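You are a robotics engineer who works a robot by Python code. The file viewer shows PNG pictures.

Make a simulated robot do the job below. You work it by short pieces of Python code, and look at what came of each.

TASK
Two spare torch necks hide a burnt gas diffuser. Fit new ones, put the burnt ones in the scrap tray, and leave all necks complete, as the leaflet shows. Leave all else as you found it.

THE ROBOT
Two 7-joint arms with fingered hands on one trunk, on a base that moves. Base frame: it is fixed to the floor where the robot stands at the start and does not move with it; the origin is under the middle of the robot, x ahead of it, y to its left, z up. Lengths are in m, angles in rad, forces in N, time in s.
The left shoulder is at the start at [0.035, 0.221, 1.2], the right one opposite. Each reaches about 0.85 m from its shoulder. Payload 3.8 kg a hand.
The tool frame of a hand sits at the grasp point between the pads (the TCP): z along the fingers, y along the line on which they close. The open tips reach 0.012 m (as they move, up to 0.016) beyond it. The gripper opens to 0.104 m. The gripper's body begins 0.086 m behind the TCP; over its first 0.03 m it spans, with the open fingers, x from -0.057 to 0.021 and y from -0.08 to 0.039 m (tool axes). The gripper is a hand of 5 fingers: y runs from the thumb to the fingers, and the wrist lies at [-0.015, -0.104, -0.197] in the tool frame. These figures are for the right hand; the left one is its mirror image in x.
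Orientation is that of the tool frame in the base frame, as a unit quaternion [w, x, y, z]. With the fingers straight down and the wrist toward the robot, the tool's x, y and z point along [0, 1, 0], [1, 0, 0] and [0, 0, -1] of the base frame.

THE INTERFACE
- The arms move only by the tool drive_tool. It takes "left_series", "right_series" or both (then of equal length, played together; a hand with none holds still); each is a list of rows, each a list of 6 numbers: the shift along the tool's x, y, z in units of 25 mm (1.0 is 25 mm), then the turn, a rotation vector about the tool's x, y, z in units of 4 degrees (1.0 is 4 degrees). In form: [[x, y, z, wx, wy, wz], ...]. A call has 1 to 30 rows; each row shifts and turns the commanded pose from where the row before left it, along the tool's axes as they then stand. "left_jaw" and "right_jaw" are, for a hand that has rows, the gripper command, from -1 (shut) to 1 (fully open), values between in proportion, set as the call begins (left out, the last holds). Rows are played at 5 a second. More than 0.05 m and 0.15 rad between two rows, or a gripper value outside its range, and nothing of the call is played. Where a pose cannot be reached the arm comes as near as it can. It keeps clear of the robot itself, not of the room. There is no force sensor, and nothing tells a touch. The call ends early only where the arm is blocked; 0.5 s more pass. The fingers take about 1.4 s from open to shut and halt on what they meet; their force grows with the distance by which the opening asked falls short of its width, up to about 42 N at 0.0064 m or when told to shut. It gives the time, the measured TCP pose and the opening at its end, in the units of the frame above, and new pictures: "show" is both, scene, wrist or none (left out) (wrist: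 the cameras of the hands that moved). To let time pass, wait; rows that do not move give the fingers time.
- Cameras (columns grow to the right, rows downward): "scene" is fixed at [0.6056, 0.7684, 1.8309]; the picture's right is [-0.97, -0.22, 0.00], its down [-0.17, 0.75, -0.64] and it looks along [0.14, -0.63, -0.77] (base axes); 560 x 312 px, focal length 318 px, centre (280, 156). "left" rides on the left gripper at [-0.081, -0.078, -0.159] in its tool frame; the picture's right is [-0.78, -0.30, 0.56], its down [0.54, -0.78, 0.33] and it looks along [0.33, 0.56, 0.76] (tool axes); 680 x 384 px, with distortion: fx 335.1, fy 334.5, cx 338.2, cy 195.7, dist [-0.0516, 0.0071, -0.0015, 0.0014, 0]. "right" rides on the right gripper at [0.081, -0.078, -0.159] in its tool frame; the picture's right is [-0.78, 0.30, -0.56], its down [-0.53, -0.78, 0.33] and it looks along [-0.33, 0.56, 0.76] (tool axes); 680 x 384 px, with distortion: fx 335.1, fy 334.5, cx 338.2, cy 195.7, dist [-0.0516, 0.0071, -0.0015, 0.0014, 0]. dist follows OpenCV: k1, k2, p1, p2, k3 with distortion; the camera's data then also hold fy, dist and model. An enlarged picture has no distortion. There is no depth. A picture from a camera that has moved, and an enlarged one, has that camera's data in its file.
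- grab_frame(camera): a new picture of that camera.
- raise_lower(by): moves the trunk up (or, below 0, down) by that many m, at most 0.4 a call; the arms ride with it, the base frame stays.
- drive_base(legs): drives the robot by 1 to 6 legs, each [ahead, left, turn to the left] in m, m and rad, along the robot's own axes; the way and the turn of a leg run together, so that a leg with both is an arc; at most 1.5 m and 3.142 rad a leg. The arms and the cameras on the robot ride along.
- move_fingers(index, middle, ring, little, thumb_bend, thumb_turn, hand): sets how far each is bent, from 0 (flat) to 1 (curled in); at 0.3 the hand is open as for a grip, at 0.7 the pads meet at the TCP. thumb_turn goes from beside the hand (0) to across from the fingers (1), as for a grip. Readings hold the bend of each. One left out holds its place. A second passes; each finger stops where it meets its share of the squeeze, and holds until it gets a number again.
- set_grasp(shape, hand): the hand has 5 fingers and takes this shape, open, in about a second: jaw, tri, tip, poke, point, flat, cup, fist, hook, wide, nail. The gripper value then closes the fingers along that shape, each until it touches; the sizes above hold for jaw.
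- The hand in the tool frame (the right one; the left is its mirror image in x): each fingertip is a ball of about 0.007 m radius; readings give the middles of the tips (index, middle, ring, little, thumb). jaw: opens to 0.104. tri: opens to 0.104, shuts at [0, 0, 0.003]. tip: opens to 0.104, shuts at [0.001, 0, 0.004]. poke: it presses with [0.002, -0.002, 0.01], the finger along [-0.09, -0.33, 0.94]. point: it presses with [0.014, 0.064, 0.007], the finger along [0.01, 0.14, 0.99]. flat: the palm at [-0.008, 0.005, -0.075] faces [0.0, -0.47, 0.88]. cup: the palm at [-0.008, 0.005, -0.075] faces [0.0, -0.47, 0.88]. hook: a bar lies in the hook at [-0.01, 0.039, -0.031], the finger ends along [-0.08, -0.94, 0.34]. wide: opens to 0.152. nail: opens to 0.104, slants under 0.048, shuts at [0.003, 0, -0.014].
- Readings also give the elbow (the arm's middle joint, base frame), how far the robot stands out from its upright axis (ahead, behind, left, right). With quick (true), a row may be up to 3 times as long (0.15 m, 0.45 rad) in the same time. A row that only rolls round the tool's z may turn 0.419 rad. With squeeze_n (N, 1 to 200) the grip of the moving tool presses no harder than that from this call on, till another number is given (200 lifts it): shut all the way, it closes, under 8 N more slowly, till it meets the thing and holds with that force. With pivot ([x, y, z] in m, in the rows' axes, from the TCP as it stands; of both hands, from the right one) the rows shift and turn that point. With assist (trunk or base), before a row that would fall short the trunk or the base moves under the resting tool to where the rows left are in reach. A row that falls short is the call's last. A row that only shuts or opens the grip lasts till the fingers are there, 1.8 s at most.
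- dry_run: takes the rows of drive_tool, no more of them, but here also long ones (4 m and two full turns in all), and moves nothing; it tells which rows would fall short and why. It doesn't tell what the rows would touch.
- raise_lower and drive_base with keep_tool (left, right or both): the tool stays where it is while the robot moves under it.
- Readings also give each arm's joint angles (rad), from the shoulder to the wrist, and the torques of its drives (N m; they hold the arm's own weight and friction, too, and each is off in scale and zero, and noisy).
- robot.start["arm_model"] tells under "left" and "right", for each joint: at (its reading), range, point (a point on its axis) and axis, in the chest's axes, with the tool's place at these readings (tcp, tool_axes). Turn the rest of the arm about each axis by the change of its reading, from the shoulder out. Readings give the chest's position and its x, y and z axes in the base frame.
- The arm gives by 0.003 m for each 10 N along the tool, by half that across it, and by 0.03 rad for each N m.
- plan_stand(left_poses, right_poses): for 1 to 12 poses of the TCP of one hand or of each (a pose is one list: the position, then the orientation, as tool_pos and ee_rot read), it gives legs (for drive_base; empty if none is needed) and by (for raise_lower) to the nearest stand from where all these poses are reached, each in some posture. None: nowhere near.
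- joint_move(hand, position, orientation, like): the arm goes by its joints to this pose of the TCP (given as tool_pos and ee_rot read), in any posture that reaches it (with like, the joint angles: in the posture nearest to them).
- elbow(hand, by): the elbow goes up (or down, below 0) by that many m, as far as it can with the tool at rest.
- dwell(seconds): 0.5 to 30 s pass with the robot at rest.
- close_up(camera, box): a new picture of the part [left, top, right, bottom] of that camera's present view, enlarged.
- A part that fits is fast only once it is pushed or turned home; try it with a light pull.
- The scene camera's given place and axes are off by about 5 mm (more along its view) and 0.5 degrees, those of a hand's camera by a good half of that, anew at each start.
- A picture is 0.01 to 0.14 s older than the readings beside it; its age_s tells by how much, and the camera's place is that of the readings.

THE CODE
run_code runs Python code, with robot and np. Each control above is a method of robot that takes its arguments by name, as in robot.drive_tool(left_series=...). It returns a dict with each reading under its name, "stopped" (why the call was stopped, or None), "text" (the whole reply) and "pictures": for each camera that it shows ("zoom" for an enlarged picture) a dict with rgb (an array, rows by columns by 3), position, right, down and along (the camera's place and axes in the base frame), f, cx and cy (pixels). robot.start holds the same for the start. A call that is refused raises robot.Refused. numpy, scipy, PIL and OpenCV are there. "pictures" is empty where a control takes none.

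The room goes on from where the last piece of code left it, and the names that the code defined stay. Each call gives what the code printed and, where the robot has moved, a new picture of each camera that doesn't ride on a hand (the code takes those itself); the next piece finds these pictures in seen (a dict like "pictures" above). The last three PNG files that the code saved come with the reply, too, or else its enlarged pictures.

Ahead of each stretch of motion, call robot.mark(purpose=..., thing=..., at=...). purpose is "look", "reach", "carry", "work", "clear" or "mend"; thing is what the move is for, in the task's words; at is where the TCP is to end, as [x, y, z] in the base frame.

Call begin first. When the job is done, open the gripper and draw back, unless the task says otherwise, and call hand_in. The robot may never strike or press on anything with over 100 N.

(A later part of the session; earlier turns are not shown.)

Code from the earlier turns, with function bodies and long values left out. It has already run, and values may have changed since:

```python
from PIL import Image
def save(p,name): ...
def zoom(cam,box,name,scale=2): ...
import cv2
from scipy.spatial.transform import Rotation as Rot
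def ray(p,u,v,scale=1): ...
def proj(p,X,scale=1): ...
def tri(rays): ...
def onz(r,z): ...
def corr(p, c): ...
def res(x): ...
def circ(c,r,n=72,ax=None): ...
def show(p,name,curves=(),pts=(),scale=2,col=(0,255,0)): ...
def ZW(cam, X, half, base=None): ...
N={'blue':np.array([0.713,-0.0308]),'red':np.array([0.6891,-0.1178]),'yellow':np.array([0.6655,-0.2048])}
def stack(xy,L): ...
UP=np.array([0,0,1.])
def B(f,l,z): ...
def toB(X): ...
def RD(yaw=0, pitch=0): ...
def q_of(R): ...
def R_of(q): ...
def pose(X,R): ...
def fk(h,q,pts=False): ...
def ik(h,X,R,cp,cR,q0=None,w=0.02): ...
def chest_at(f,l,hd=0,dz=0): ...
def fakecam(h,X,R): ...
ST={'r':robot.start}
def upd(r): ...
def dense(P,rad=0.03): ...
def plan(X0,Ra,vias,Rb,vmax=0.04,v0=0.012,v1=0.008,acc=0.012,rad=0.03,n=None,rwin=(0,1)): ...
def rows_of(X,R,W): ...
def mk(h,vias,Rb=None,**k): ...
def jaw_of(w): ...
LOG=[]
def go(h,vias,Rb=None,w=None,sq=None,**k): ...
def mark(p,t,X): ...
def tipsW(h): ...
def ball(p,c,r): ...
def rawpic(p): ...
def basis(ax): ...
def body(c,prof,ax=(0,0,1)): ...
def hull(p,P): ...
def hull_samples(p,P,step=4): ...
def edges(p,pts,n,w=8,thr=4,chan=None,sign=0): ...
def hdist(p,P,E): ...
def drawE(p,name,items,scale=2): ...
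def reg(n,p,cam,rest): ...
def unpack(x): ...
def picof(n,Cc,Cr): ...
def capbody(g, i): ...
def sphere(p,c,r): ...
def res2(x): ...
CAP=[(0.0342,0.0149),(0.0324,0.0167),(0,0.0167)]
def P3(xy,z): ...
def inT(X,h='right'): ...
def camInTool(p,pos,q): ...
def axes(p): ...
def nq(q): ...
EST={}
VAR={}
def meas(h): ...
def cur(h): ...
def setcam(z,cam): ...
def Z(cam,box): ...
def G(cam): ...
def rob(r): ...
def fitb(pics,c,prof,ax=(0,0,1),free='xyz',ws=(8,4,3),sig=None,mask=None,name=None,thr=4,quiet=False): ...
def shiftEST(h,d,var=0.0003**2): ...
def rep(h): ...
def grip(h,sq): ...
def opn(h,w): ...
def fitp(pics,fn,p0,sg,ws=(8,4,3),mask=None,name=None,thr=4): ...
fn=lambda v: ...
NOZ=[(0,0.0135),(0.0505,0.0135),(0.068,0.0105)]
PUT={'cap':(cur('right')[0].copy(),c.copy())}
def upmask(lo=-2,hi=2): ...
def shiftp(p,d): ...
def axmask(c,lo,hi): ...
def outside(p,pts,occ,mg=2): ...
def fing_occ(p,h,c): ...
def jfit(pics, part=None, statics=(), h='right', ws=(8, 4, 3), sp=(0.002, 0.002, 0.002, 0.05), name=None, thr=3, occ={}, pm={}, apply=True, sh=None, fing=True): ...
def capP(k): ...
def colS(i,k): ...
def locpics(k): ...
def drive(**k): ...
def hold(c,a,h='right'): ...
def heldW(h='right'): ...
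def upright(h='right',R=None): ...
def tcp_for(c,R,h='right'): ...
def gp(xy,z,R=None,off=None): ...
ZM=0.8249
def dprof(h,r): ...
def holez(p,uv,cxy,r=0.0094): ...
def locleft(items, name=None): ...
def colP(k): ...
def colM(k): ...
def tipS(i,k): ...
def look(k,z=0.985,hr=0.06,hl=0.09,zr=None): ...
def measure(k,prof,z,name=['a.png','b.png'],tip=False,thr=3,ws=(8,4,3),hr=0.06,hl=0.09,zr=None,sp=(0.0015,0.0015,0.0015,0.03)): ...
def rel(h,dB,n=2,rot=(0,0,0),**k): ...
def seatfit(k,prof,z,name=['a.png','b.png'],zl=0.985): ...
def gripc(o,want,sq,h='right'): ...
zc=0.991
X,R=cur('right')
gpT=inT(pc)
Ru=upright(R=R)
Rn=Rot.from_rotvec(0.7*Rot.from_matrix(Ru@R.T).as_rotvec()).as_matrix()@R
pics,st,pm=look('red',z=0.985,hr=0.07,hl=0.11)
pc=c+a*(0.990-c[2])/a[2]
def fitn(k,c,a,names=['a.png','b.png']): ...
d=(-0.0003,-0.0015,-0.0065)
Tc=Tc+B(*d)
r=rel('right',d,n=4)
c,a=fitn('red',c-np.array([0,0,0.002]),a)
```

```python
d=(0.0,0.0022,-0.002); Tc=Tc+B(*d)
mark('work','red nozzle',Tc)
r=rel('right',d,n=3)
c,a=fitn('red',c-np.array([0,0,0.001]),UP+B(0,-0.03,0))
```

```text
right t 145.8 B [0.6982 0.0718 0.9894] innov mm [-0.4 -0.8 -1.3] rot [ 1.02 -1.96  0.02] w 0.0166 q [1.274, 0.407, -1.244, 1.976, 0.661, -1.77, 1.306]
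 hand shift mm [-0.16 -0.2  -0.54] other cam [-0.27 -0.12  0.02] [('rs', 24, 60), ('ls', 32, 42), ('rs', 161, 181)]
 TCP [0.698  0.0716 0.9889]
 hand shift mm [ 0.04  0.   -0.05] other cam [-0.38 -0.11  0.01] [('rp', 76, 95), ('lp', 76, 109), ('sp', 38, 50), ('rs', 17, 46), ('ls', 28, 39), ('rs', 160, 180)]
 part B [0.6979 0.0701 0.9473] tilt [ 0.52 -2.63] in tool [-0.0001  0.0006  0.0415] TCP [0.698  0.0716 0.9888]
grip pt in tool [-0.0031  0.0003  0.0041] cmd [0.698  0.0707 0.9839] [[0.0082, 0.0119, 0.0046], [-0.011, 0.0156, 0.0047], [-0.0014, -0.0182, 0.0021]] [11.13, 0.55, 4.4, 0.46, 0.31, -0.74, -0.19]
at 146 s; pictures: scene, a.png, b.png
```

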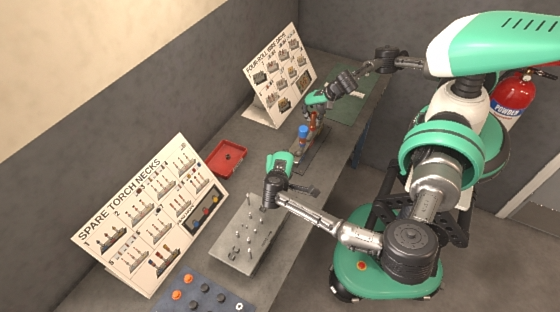

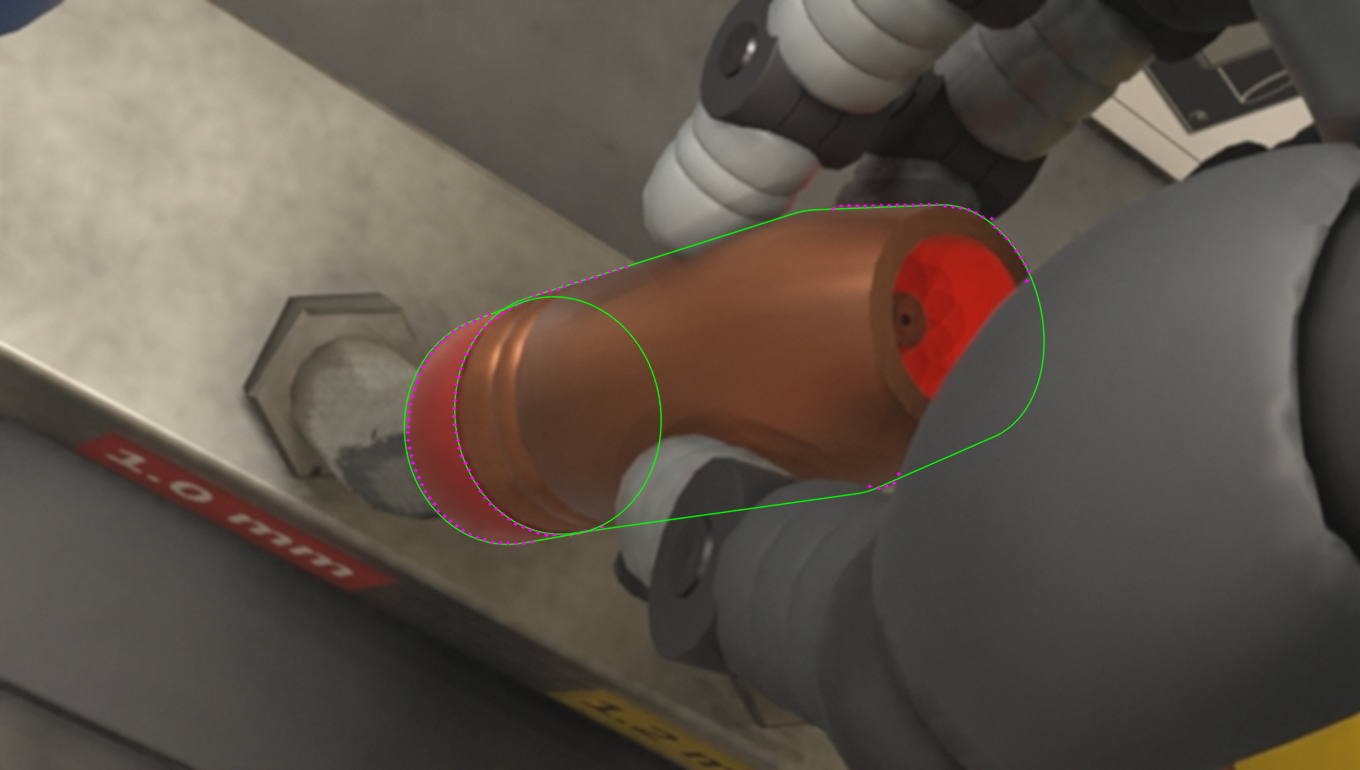

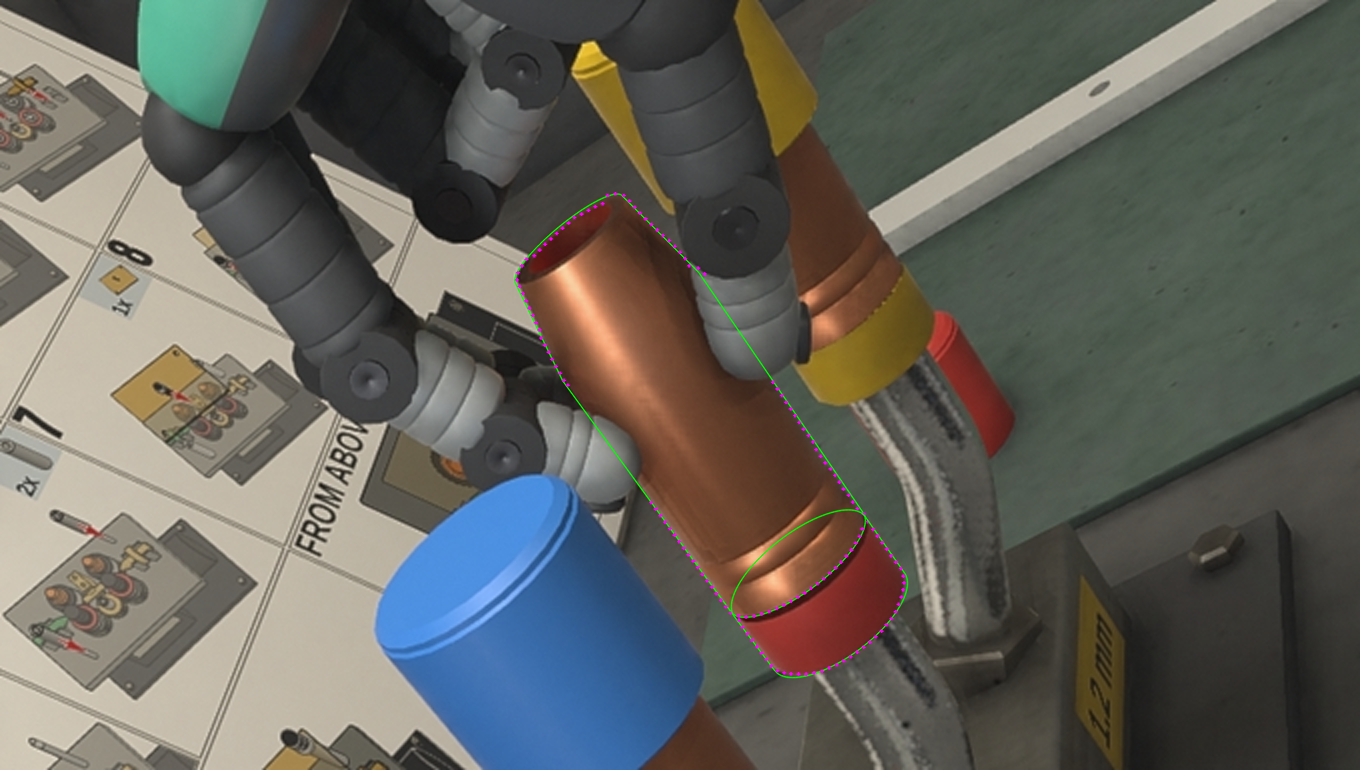

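```python
d=(0.0,0.0024,-0.0015); Tc=Tc+B(*d)
mark('work','red nozzle',Tc)
r=rel('right',d,n=3)
c,a=fitn('red',P3(N['red'],0.9463),UP+B(0,-0.01,0))
```

```text
right t 146.6 B [0.6979 0.0739 0.9873] innov mm [-0.6 -0.4  0. ] rot [ 1.27 -2.    0.02] w 0.0176 q [1.274, 0.4, -1.248, 1.969, 0.658, -1.772, 1.306]
 hand shift mm [ 0.52 -0.92  0.06] other cam [-0.35 -0.19  0.09] [('rs', 33, 62), ('ls', 28, 42), ('rs', 161, 182)]
 TCP [0.6984 0.073  0.9874]
 hand shift mm [ 0.02 -0.02 -0.02] other cam [-0.44 -0.18  0.11] [('rp', 77, 94), ('lp', 89, 110), ('sp', 42, 47), ('rs', 21, 47), ('ls', 30, 38), ('rs', 157, 180)]
 part B [0.698  0.0696 0.9464] tilt [ 0.28 -0.8 ] in tool [-0.0019  0.0006  0.0411] TCP [0.6984 0.073  0.9874]
grip pt in tool [-0.0037 -0.0001  0.0041] cmd [0.698  0.0731 0.9824] [[0.0083, 0.0123, 0.0035], [-0.011, 0.0158, 0.0041], [-0.0017, -0.0183, 0.0017]] [12.82, -0.01, 5.7, 0.44, 0.24, -0.22, -0.2]
at 147 s; pictures: scene, a.png, b.png
```

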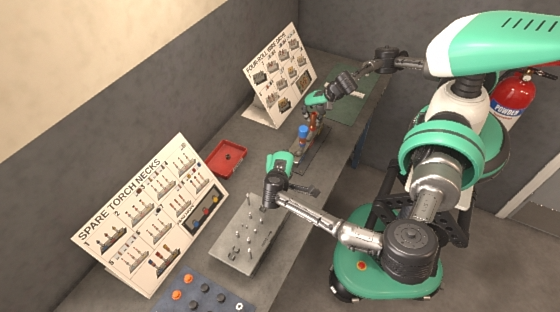

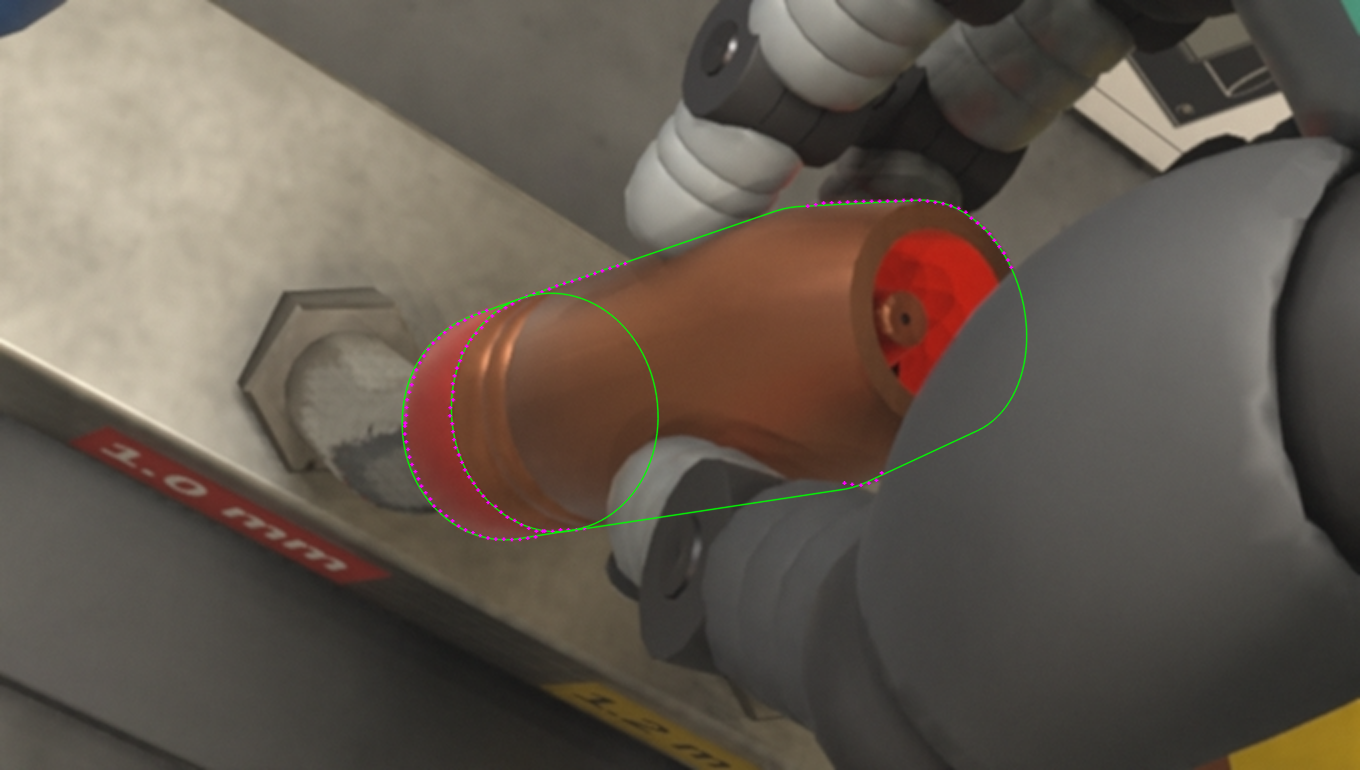

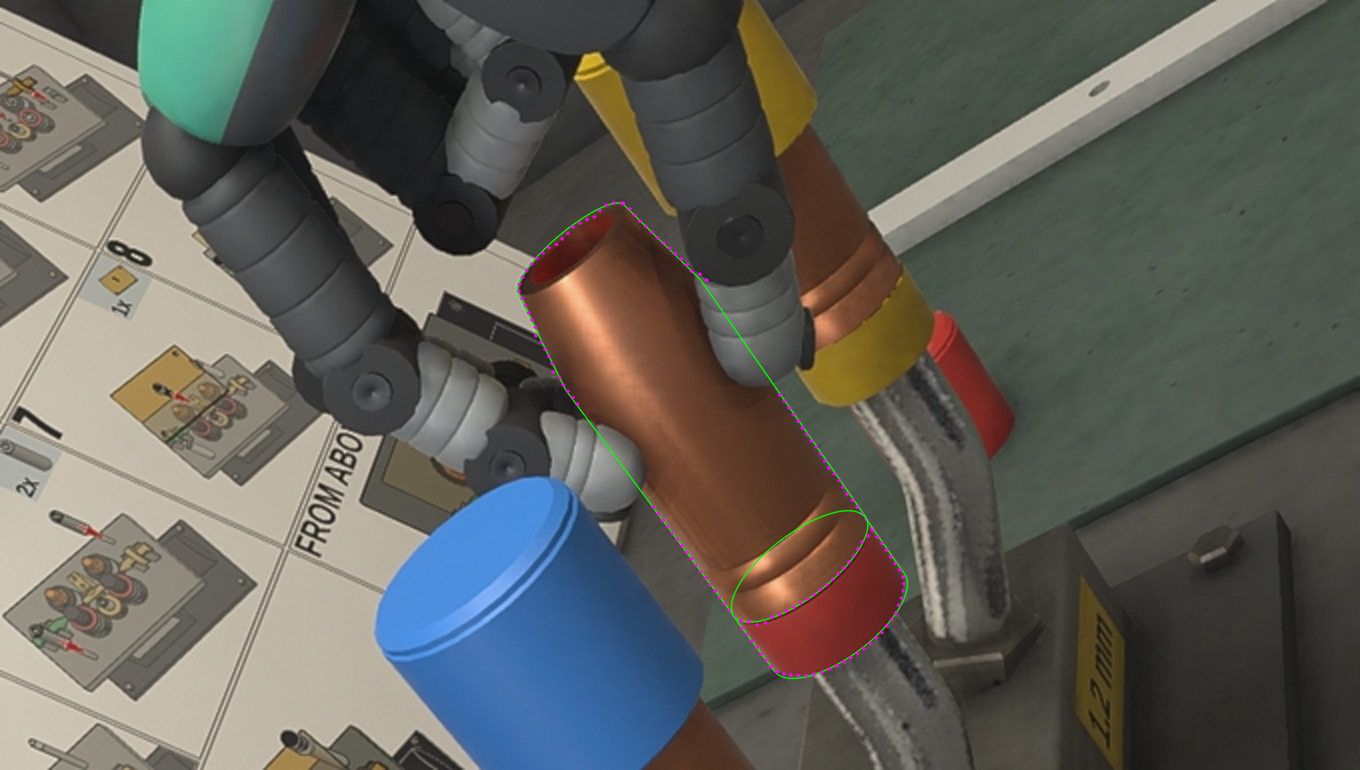

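```python
d=(0.0,0.0,0.0080); Tc=Tc+B(*d)
mark('work','red nozzle',Tc)
r=rel('right',d,n=4)
c,a=fitn('red',P3(N['red'],0.9463),UP)
```

```text
!! large deviation right [-0.0008 -0.0003 -0.0073]
right t 147.6 B [0.6977 0.0726 0.9881] innov mm [-0.7 -0.4 -7.3] rot [ 1.43 -2.08  0.04] w 0.017 q [1.274, 0.4, -1.243, 1.972, 0.663, -1.778, 1.306]
 hand shift mm [0.16 0.28 0.41] other cam [ 0.25  0.14 -0.06] [('rs', 33, 62), ('ls', 32, 42), ('rs', 158, 179)]
 TCP [0.6979 0.0728 0.9885]
 hand shift mm [-0.01  0.01  0.02] other cam [ 0.31  0.22 -0.03] [('rp', 81, 95), ('lp', 89, 109), ('sp', 41, 47), ('rs', 23, 46), ('ls', 28, 38), ('rs', 159, 180)]
 part B [0.698  0.0697 0.9466] tilt [-0.08 -0.69] in tool [-0.0016  0.0011  0.042 ] TCP [0.6979 0.0728 0.9886]
grip pt in tool [-0.0034  0.0001  0.0041] cmd [0.698  0.0731 0.9904] [[0.0083, 0.0123, 0.0035], [-0.0112, 0.0159, 0.0037], [-0.0017, -0.0183, 0.0017]] [17.39, -0.44, 10.5, 1.69, -0.33, -0.19, -0.16]
at 148 s; pictures: scene, a.png, b.png
```

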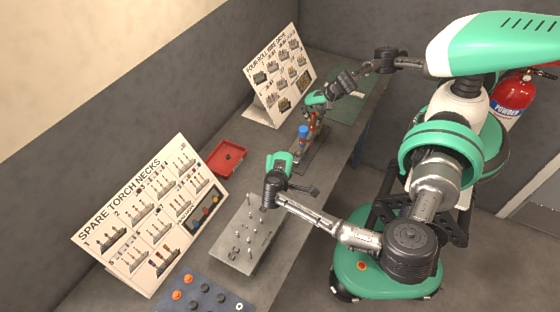

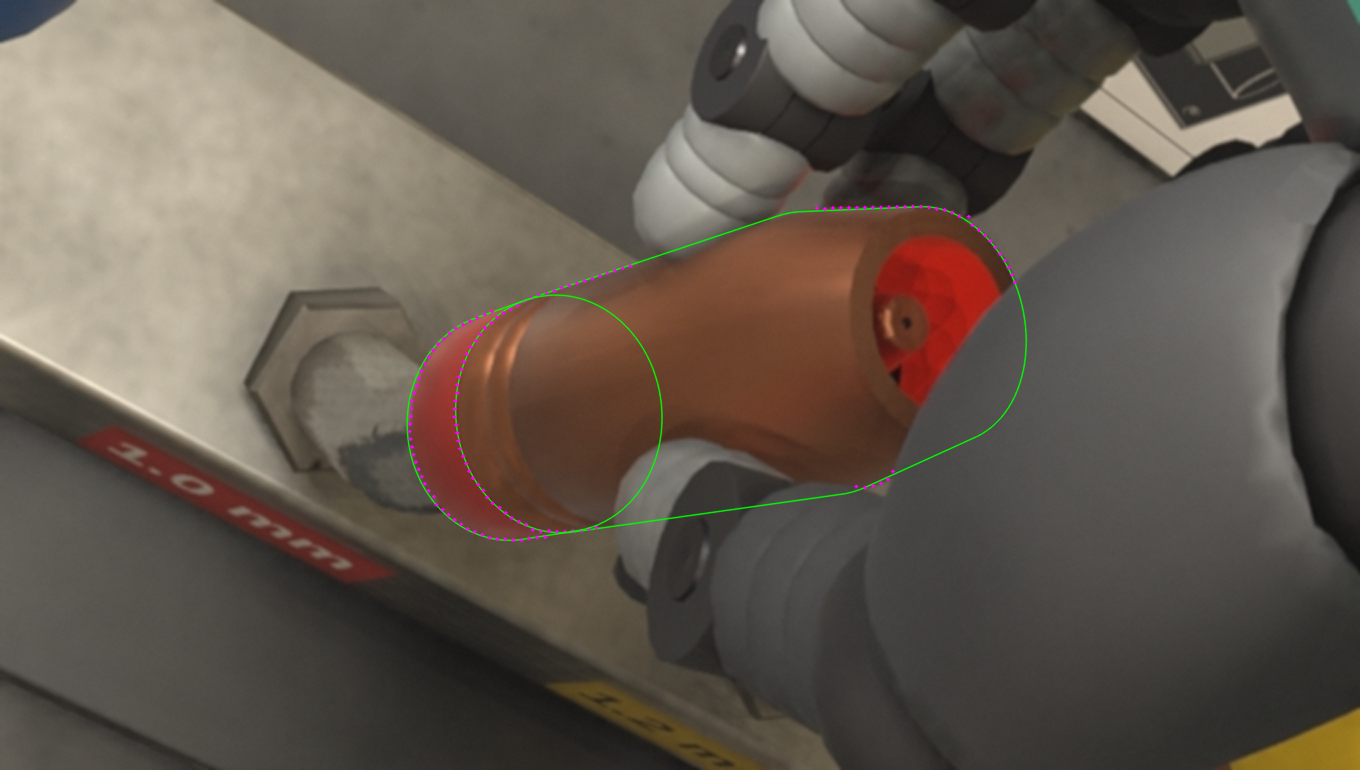

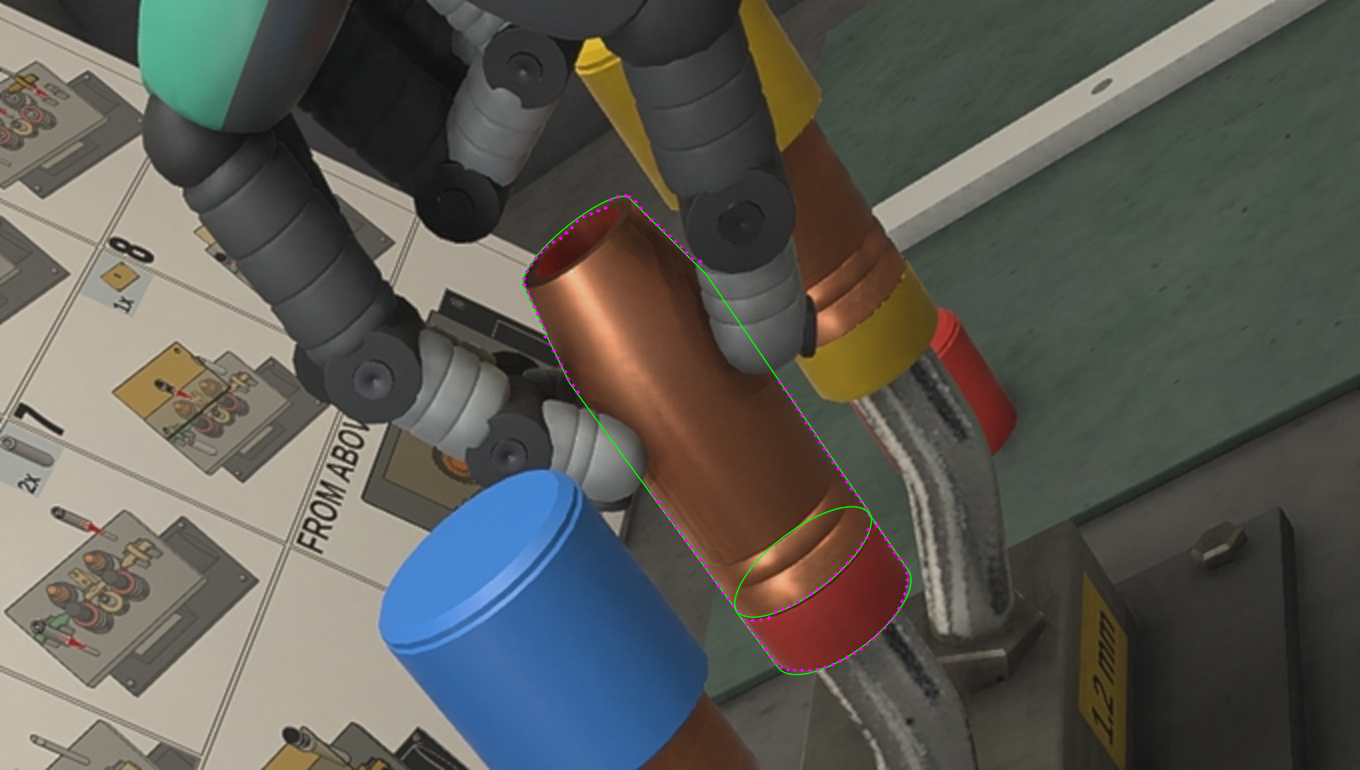

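```python
b=G('left')
ims=[]
for k in ['blue','red','yellow']:
    p=ZW('left',P3(N[k],0.947),0.035,b); ims.append(p['rgb'])
    u,v=proj(b,P3(N[k],0.947))[0]; print(k,u,v)
Image.fromarray(np.vstack([cv2.resize(i,None,fx=1.4,fy=1.4,interpolation=cv2.INTER_CUBIC) for i in ims])).save('a.png')
```

```text
blue 400.50046751996643 152.37407546590615
red 407.7632741634783 109.09360830961093
yellow 413.2436041499316 76.11408541033487
at 148 s; pictures: a.png
```

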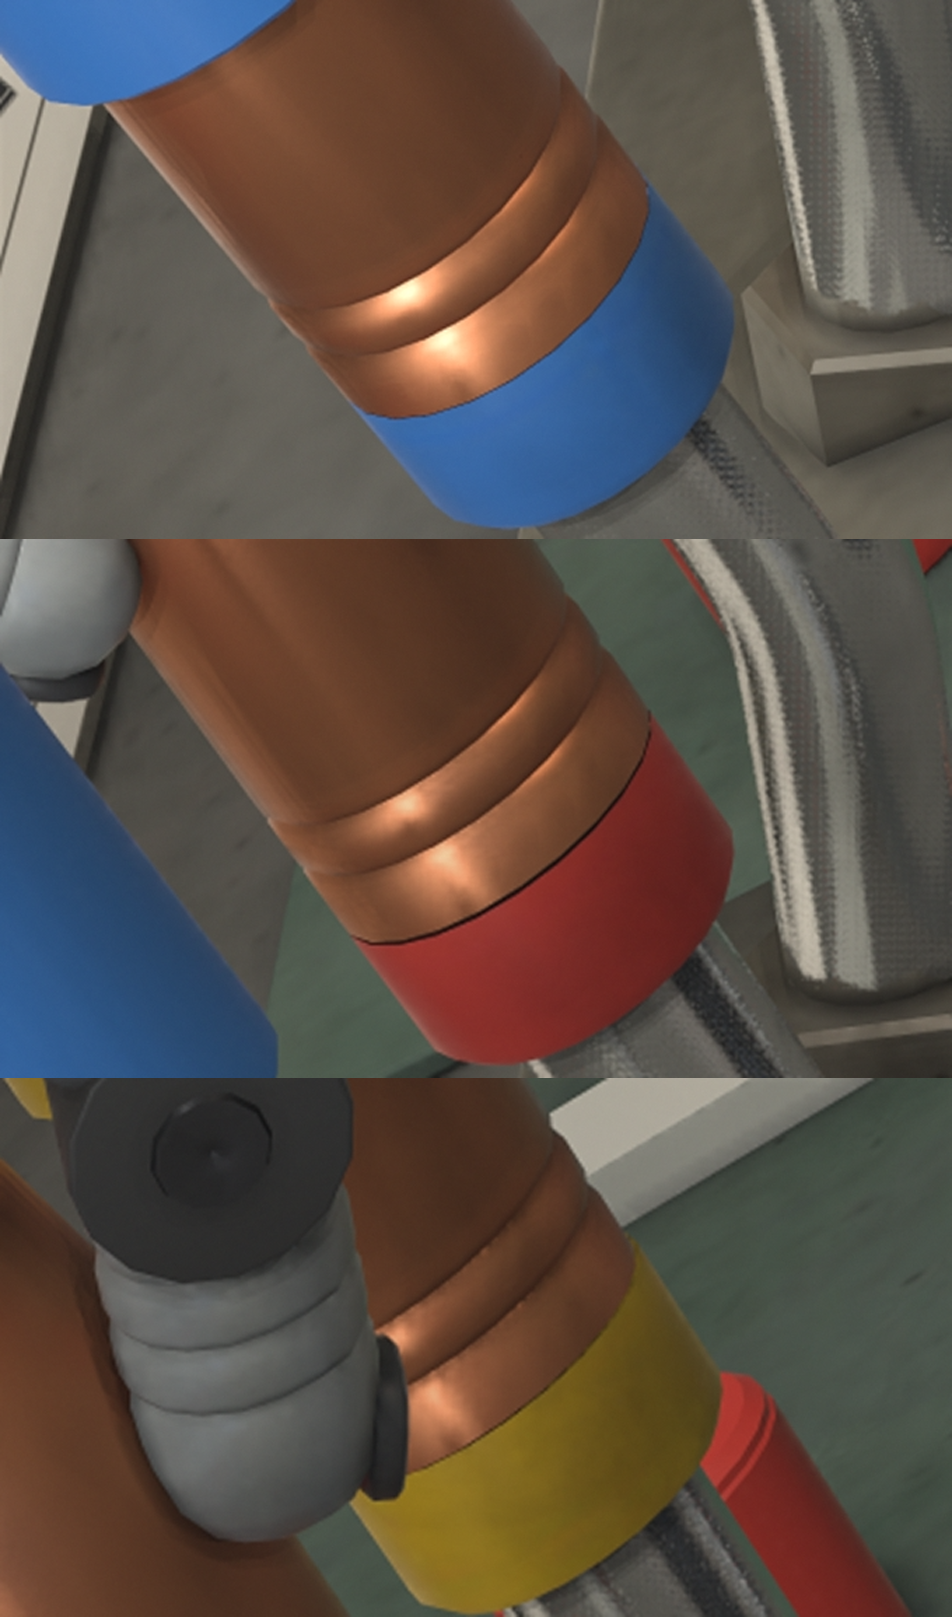

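```python
X,R=cur('right'); EST['right']=(Tc.copy(),R); VAR['right']=0.001**2
mark('clear','red nozzle',Tc)
r=opn('right',0.056)
b=G('left')
ims=[]
for k in ['red']:
    p=ZW('left',P3(N[k],0.947),0.035,b); ims.append(p['rgb'])
Image.fromarray(np.vstack([cv2.resize(i,None,fx=1.4,fy=1.4,interpolation=cv2.INTER_CUBIC) for i in ims])).save('c.png')
c,a=fitn('red',P3(N['red'],0.9463),UP,names=['a.png',None])
print(PUT)
```

```text
right t 149.3 B [0.6974 0.0726 0.9895] innov mm [-0.9 -0.7 -1.2] rot [ 1.41 -2.04  0.03] w 0.0557 q [1.276, 0.4, -1.241, 1.974, 0.667, -1.778, 1.304]
 hand shift mm [-0.07 -0.23  0.54] other cam [-0.06 -0.04  0.05] [('rs', 24, 61), ('ls', 32, 42), ('rs', 159, 180)]
 TCP [0.6973 0.0724 0.99  ]
 hand shift mm [-0.04 -0.01  0.04] other cam [-0.05 -0.    0.02] [('rp', 145, 158), ('lp', 111, 141), ('sp', 55, 63), ('rs', 20, 47), ('ls', 27, 38), ('rs', 159, 181)]
 part B [0.6982 0.0695 0.9461] tilt [-0.22 -1.11] in tool [-0.0013  0.002   0.044 ] TCP [0.6972 0.0724 0.9901]
grip pt in tool [-0.0035  0.0009  0.0041] cmd [0.698  0.0731 0.9904] [[0.009, 0.0343, 0.0041], [-0.0085, 0.0342, 0.0032], [-0.0001, -0.0365, 0.0033]] [16.43, -0.29, 9.41, 1.17, -0.48, 0.15, -0.11]
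{'cap': (array([ 0.6742, -0.3745,  0.8455]), array([ 0.6733, -0.3779,  0.8249])), 'nozzle': (array([ 0.6028, -0.3738,  0.8698]), array([ 0.603 , -0.3761,  0.8249])), 'ring': (array([ 0.6198, -0.4589,  0.8363]), array([ 0.6207, -0.46  ,  0.8249]))}
at 149 s; pictures: scene, c.png, a.png
```

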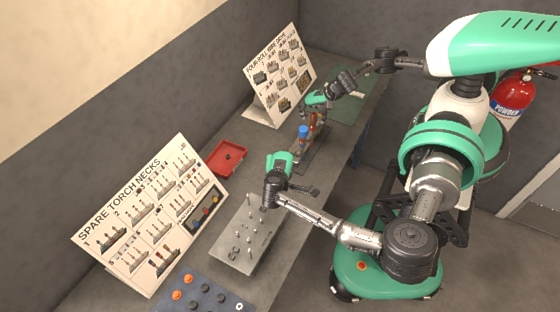

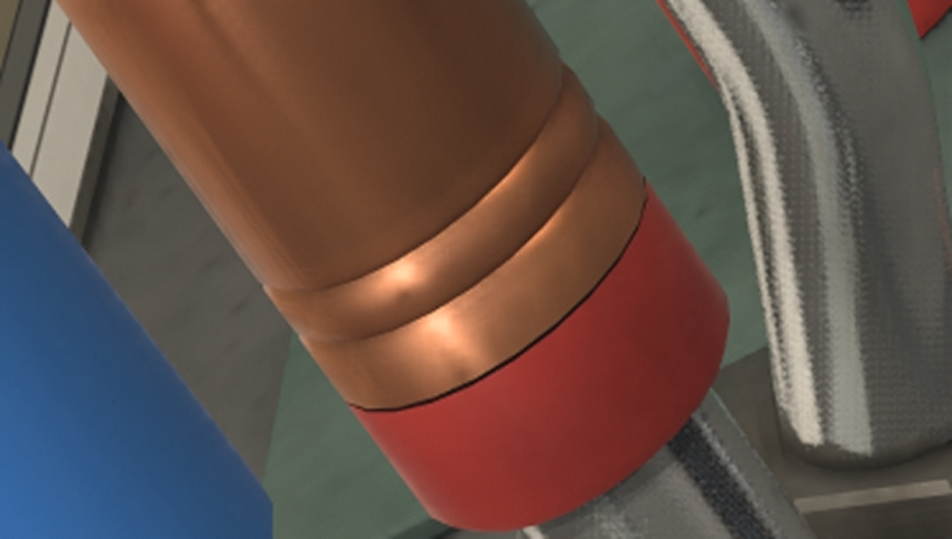

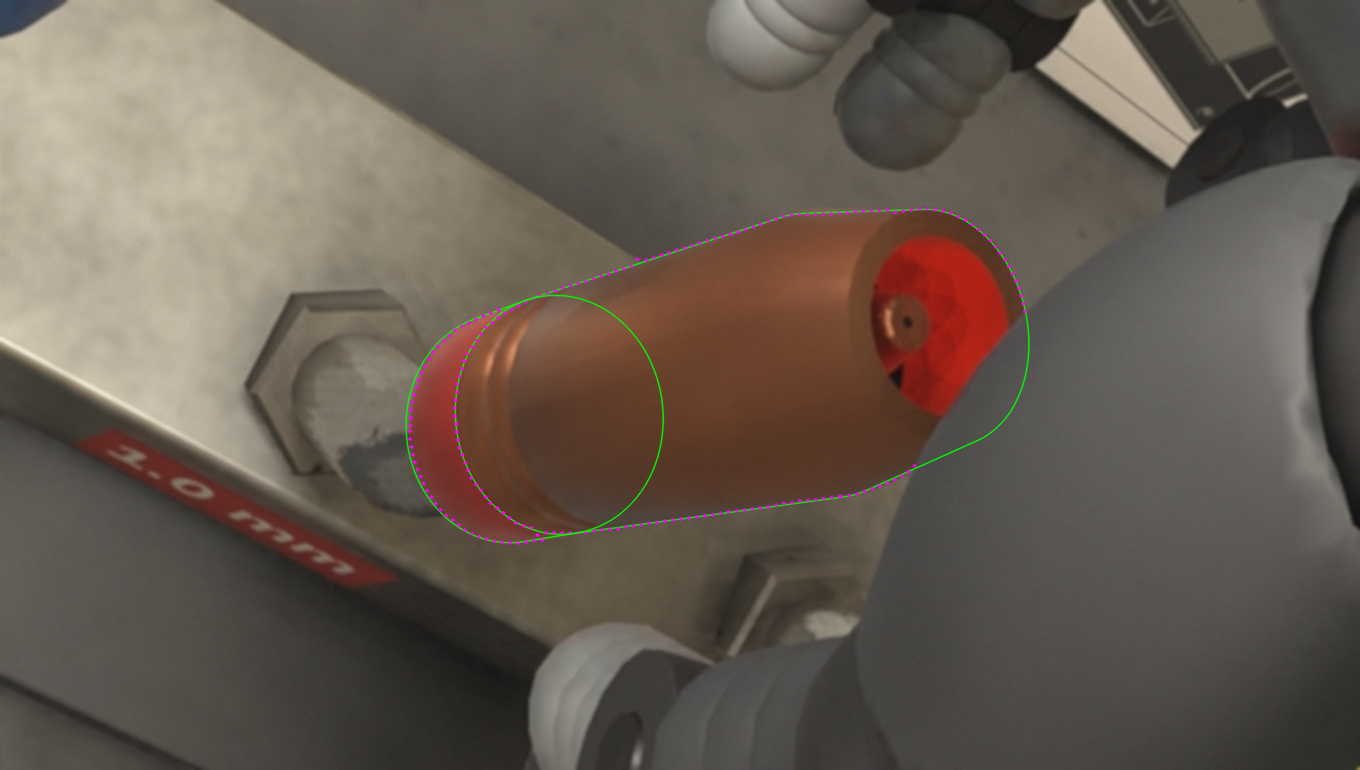

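```python
def trace(i,h='right'):
    k=LOG[i][0]; X=np.array(LOG[i-1][4 if h=='right' else 2]); q=LOG[i-1][5 if h=='right' else 3]; R=Rot.from_quat([q[1],q[2],q[3],q[0]]).as_matrix(); out=[]
    for row in k[h+'_series']:
        X=X+R@np.array(row[:3])*0.025; R=R@Rot.from_rotvec(np.array(row[3:])*np.radians(4)).as_matrix(); out.append(toB(X).round(3).tolist())
    return out
for i in (56,58,45,47): print(i,trace(i))
p=ZW('scene',PUT['cap'][1]+[0,0,0.015],0.12); p2=ZW('left',PUT['cap'][1]+[0,0,0.015],0.1)
cc,_,_=fitb([p],PUT['cap'][1],CAP,free='xy',name=['a.png'])
```

```text
56 [[0.698, 0.071, 1.011], [0.698, 0.071, 1.023], [0.698, 0.071, 1.04], [0.699, 0.065, 1.061], [0.704, 0.041, 1.068], [0.709, 0.01, 1.067], [0.715, -0.026, 1.065], [0.722, -0.065, 1.063], [0.729, -0.103, 1.061], [0.736, -0.14, 1.049], [0.742, -0.165, 1.02], [0.746, -0.175, 0.983], [0.748, -0.18, 0.949], [0.75, -0.183, 0.92], [0.75, -0.184, 0.895], [0.75, -0.184, 0.875], [0.75, -0.184, 0.86], [0.75, -0.184, 0.85], [0.75, -0.184, 0.845]]
58 [[0.749, -0.184, 0.856], [0.749, -0.184, 0.872], [0.749, -0.184, 0.896], [0.749, -0.184, 0.925], [0.748, -0.18, 0.96], [0.743, -0.167, 0.995], [0.733, -0.144, 1.023], [0.721, -0.113, 1.042], [0.713, -0.079, 1.055], [0.707, -0.042, 1.061], [0.704, -0.004, 1.06], [0.701, 0.033, 1.06], [0.699, 0.063, 1.053], [0.698, 0.071, 1.029], [0.698, 0.071, 1.01], [0.698, 0.071, 0.996], [0.698, 0.071, 0.99]]
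45 [[0.698, -0.018, 1.002], [0.698, -0.018, 1.018], [0.698, -0.019, 1.04], [0.705, -0.04, 1.052], [0.715, -0.071, 1.049], [0.727, -0.107, 1.045], [0.738, -0.143, 1.034], [0.745, -0.168, 1.007], [0.747, -0.179, 0.969], [0.748, -0.183, 0.935], [0.748, -0.184, 0.906], [0.748, -0.184, 0.882], [0.748, -0.184, 0.864], [0.748, -0.184, 0.852], [0.748, -0.184, 0.845]]
47 [[0.748, -0.185, 0.852], [0.748, -0.185, 0.865], [0.748, -0.185, 0.884], [0.748, -0.185, 0.908], [0.748, -0.185, 0.938], [0.746, -0.181, 0.973], [0.741, -0.169, 1.009], [0.731, -0.144, 1.037], [0.719, -0.113, 1.054], [0.71, -0.082, 1.064], [0.704, -0.055, 1.067], [0.7, -0.033, 1.065], [0.698, -0.02, 1.055], [0.698, -0.019, 1.044], [0.698, -0.019, 1.038]]
fit c [ 0.6741 -0.3806  0.8249] B [ 0.7506 -0.1897  0.8249] tilt(f,l)deg [0. 0.] dr -0.0 inl [(10, 27)]
at 149 s; pictures: a.png
```

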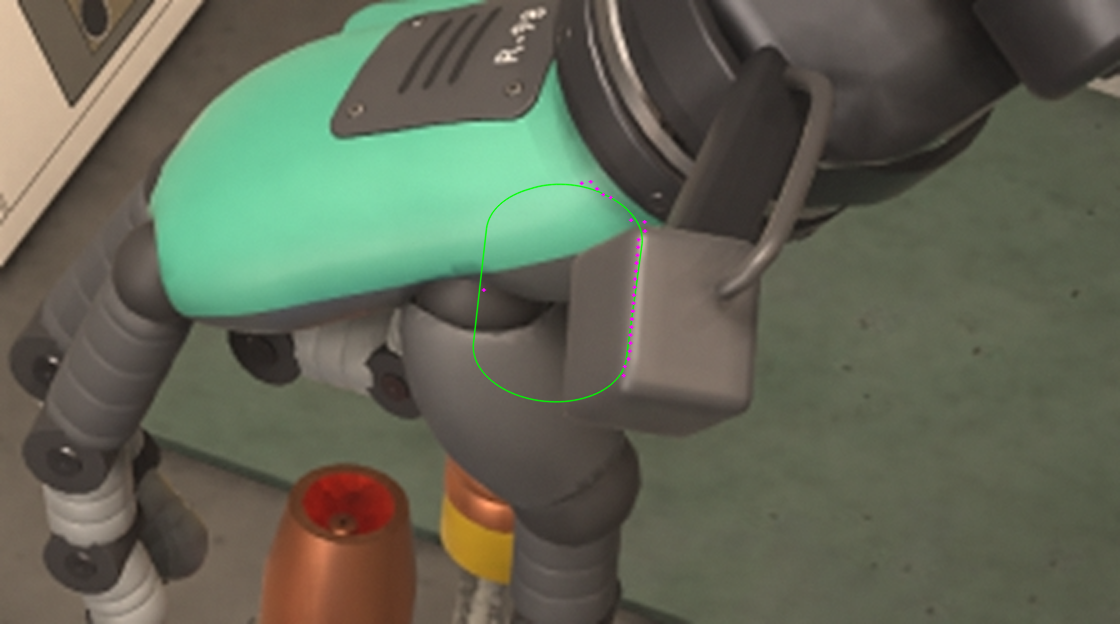

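```python
def via_mat(X,T,zt=1.058):
    x=toB(X); t=toB(T)
    return [B(x[0],x[1],zt+0.004),B(x[0]+(t[0]-x[0])*0.75,t[1]+0.03,zt-0.004),B(t[0],t[1],0.95),T]
def via_neck(X,T,zt=1.058):
    x=toB(X); t=toB(T)
    return [B(x[0],x[1],0.96),B(x[0]+(t[0]-x[0])*0.25,x[1]+0.035,zt-0.012),B(0.705,-0.04,zt+0.002),B(t[0],t[1],zt+0.002),T]
T=gp(PUT['cap'][1],ZM+0.0205,off=(-0.0005,0.0003,0))
mark('reach','red cap',T)
X,R=cur('right')
r=go('right',via_mat(X,T),RD(),rwin=(0.15,0.8))
pics=[ZW('right',PUT['cap'][1]+[0,0,0.017],0.05)]
c,a=jfit(pics,(PUT['cap'][1],CAP,UP),[],sp=(0.002,0.002,0.0002,0.001),sh=0.0005,name=['a.png'],apply=False)
```

```text
right t 152.7 B [ 0.7502 -0.1874  0.8462] innov mm [ 2.2 -1.   1.2] rot [-0.04 -0.35 -0.15] w 0.0558 q [0.855, 1.096, -1.101, 1.925, 0.639, -1.016, 0.948]
 hand shift mm [ 0.02 -0.02  0.46] other cam [0. 0. 0.] [('rp', 170, 217)]
 part B [ 0.7487 -0.1869  0.8248] tilt [-0.01  0.02] in tool [ 0.0006 -0.0015  0.0214] TCP [ 0.7502 -0.1874  0.8462]
at 153 s; pictures: scene, a.png
```

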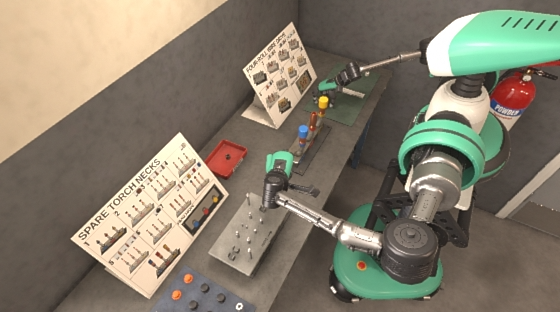

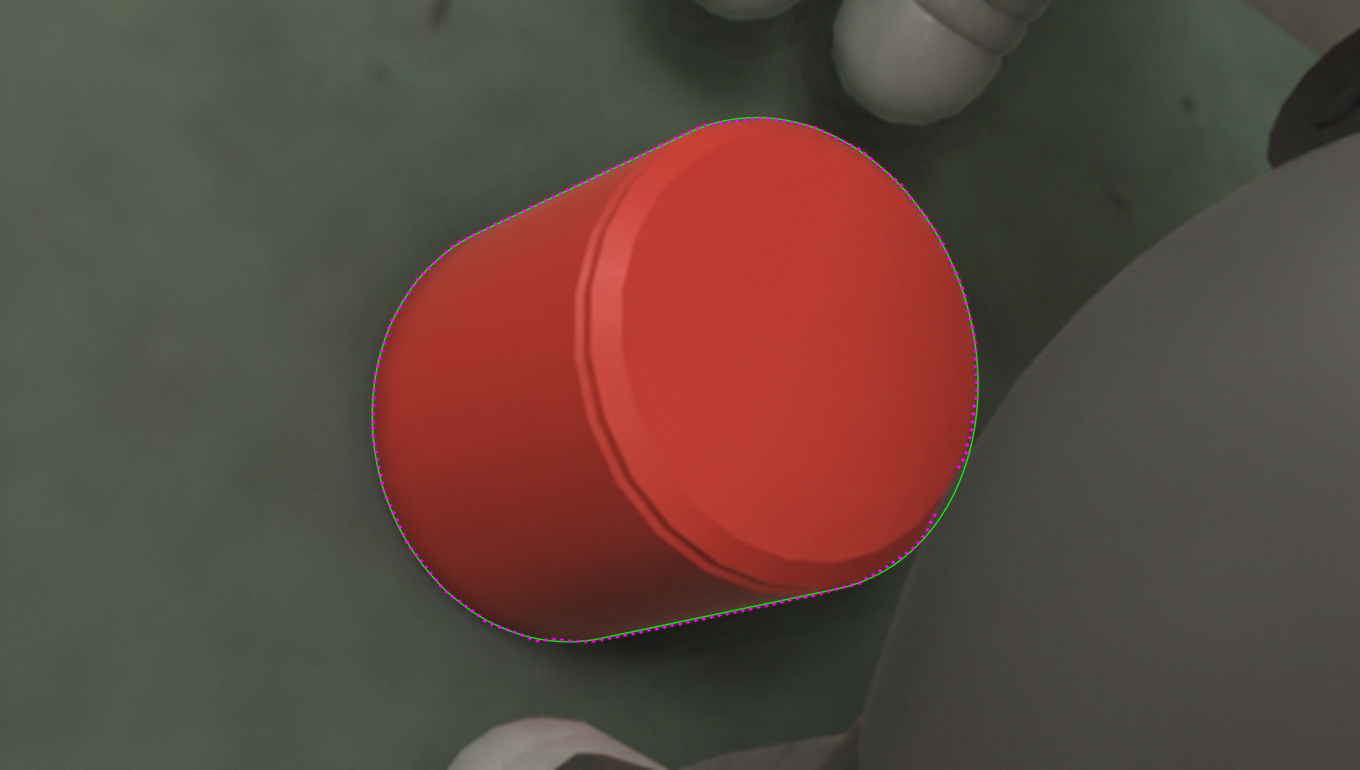

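```python
o=inT(c); want=np.array([0.0,0.0,0.0208])
mark('reach','red cap',cur('right')[0])
gripc(o,want,22)
pics=[ZW('right',c+[0,0,0.017],0.05)]
c,a=jfit(pics,(c,CAP,UP),[],sp=(0.001,0.001,0.0003,0.02),sh=0.0003,name=['c.png'],apply=False); hold(c,a)
Ru=upright(); T=tcp_for(P3(N['red'],1.019),Ru)
mark('carry','red cap',T)
r=go('right',via_neck(cur('right')[0],T,zt=1.064),Ru,v0=0.008,v1=0.006)
c,a=measure('red',CAP,1.0,hr=0.07,hl=0.11,zr=0.99)
```

```text
right t 154.1 B [ 0.7485 -0.1869  0.8458] innov mm [-0.5 -0.2  0.4] rot [-0.04 -0.39 -0.16] w 0.0263 q [0.852, 1.1, -1.101, 1.932, 0.634, -1.016, 0.953]
[[0.009, 0.018, 0.0037], [-0.0087, 0.0176, 0.0045], [-0.0002, -0.0261, 0.0028]]
 hand shift mm [ 0.02 -0.04 -0.17] other cam [0. 0. 0.] [('rp', 34, 74)]
 part B [ 0.7484 -0.1866  0.825 ] tilt [ 0.18 -0.18] in tool [ 0.0005 -0.0001  0.0208] TCP [ 0.7485 -0.1869  0.8458]
right t 157.4 B [0.6979 0.068  1.0401] innov mm [-0.5 -1.6  0.4] rot [-0.08 -0.44 -0.17] w 0.0246 q [1.379, 0.421, -1.194, 2.005, 0.77, -1.81, 1.312]
 hand shift mm [0.31 0.3  0.6 ] other cam [ 0.22  0.09 -0.01] [('rp', 92, 112), ('lp', 59, 80), ('sp', 31, 39), ('rs', 24, 58), ('ls', 27, 41), ('rs', 164, 176)]
 part B [0.6977 0.0672 1.0196] tilt [0.01 0.89] in tool [-0.0009 -0.0006  0.021 ] TCP [0.6982 0.0683 1.0407]
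 err mm [-0.62 -2.14] z 1.0196
at 157 s; pictures: scene, c.png, a.png, b.png
```

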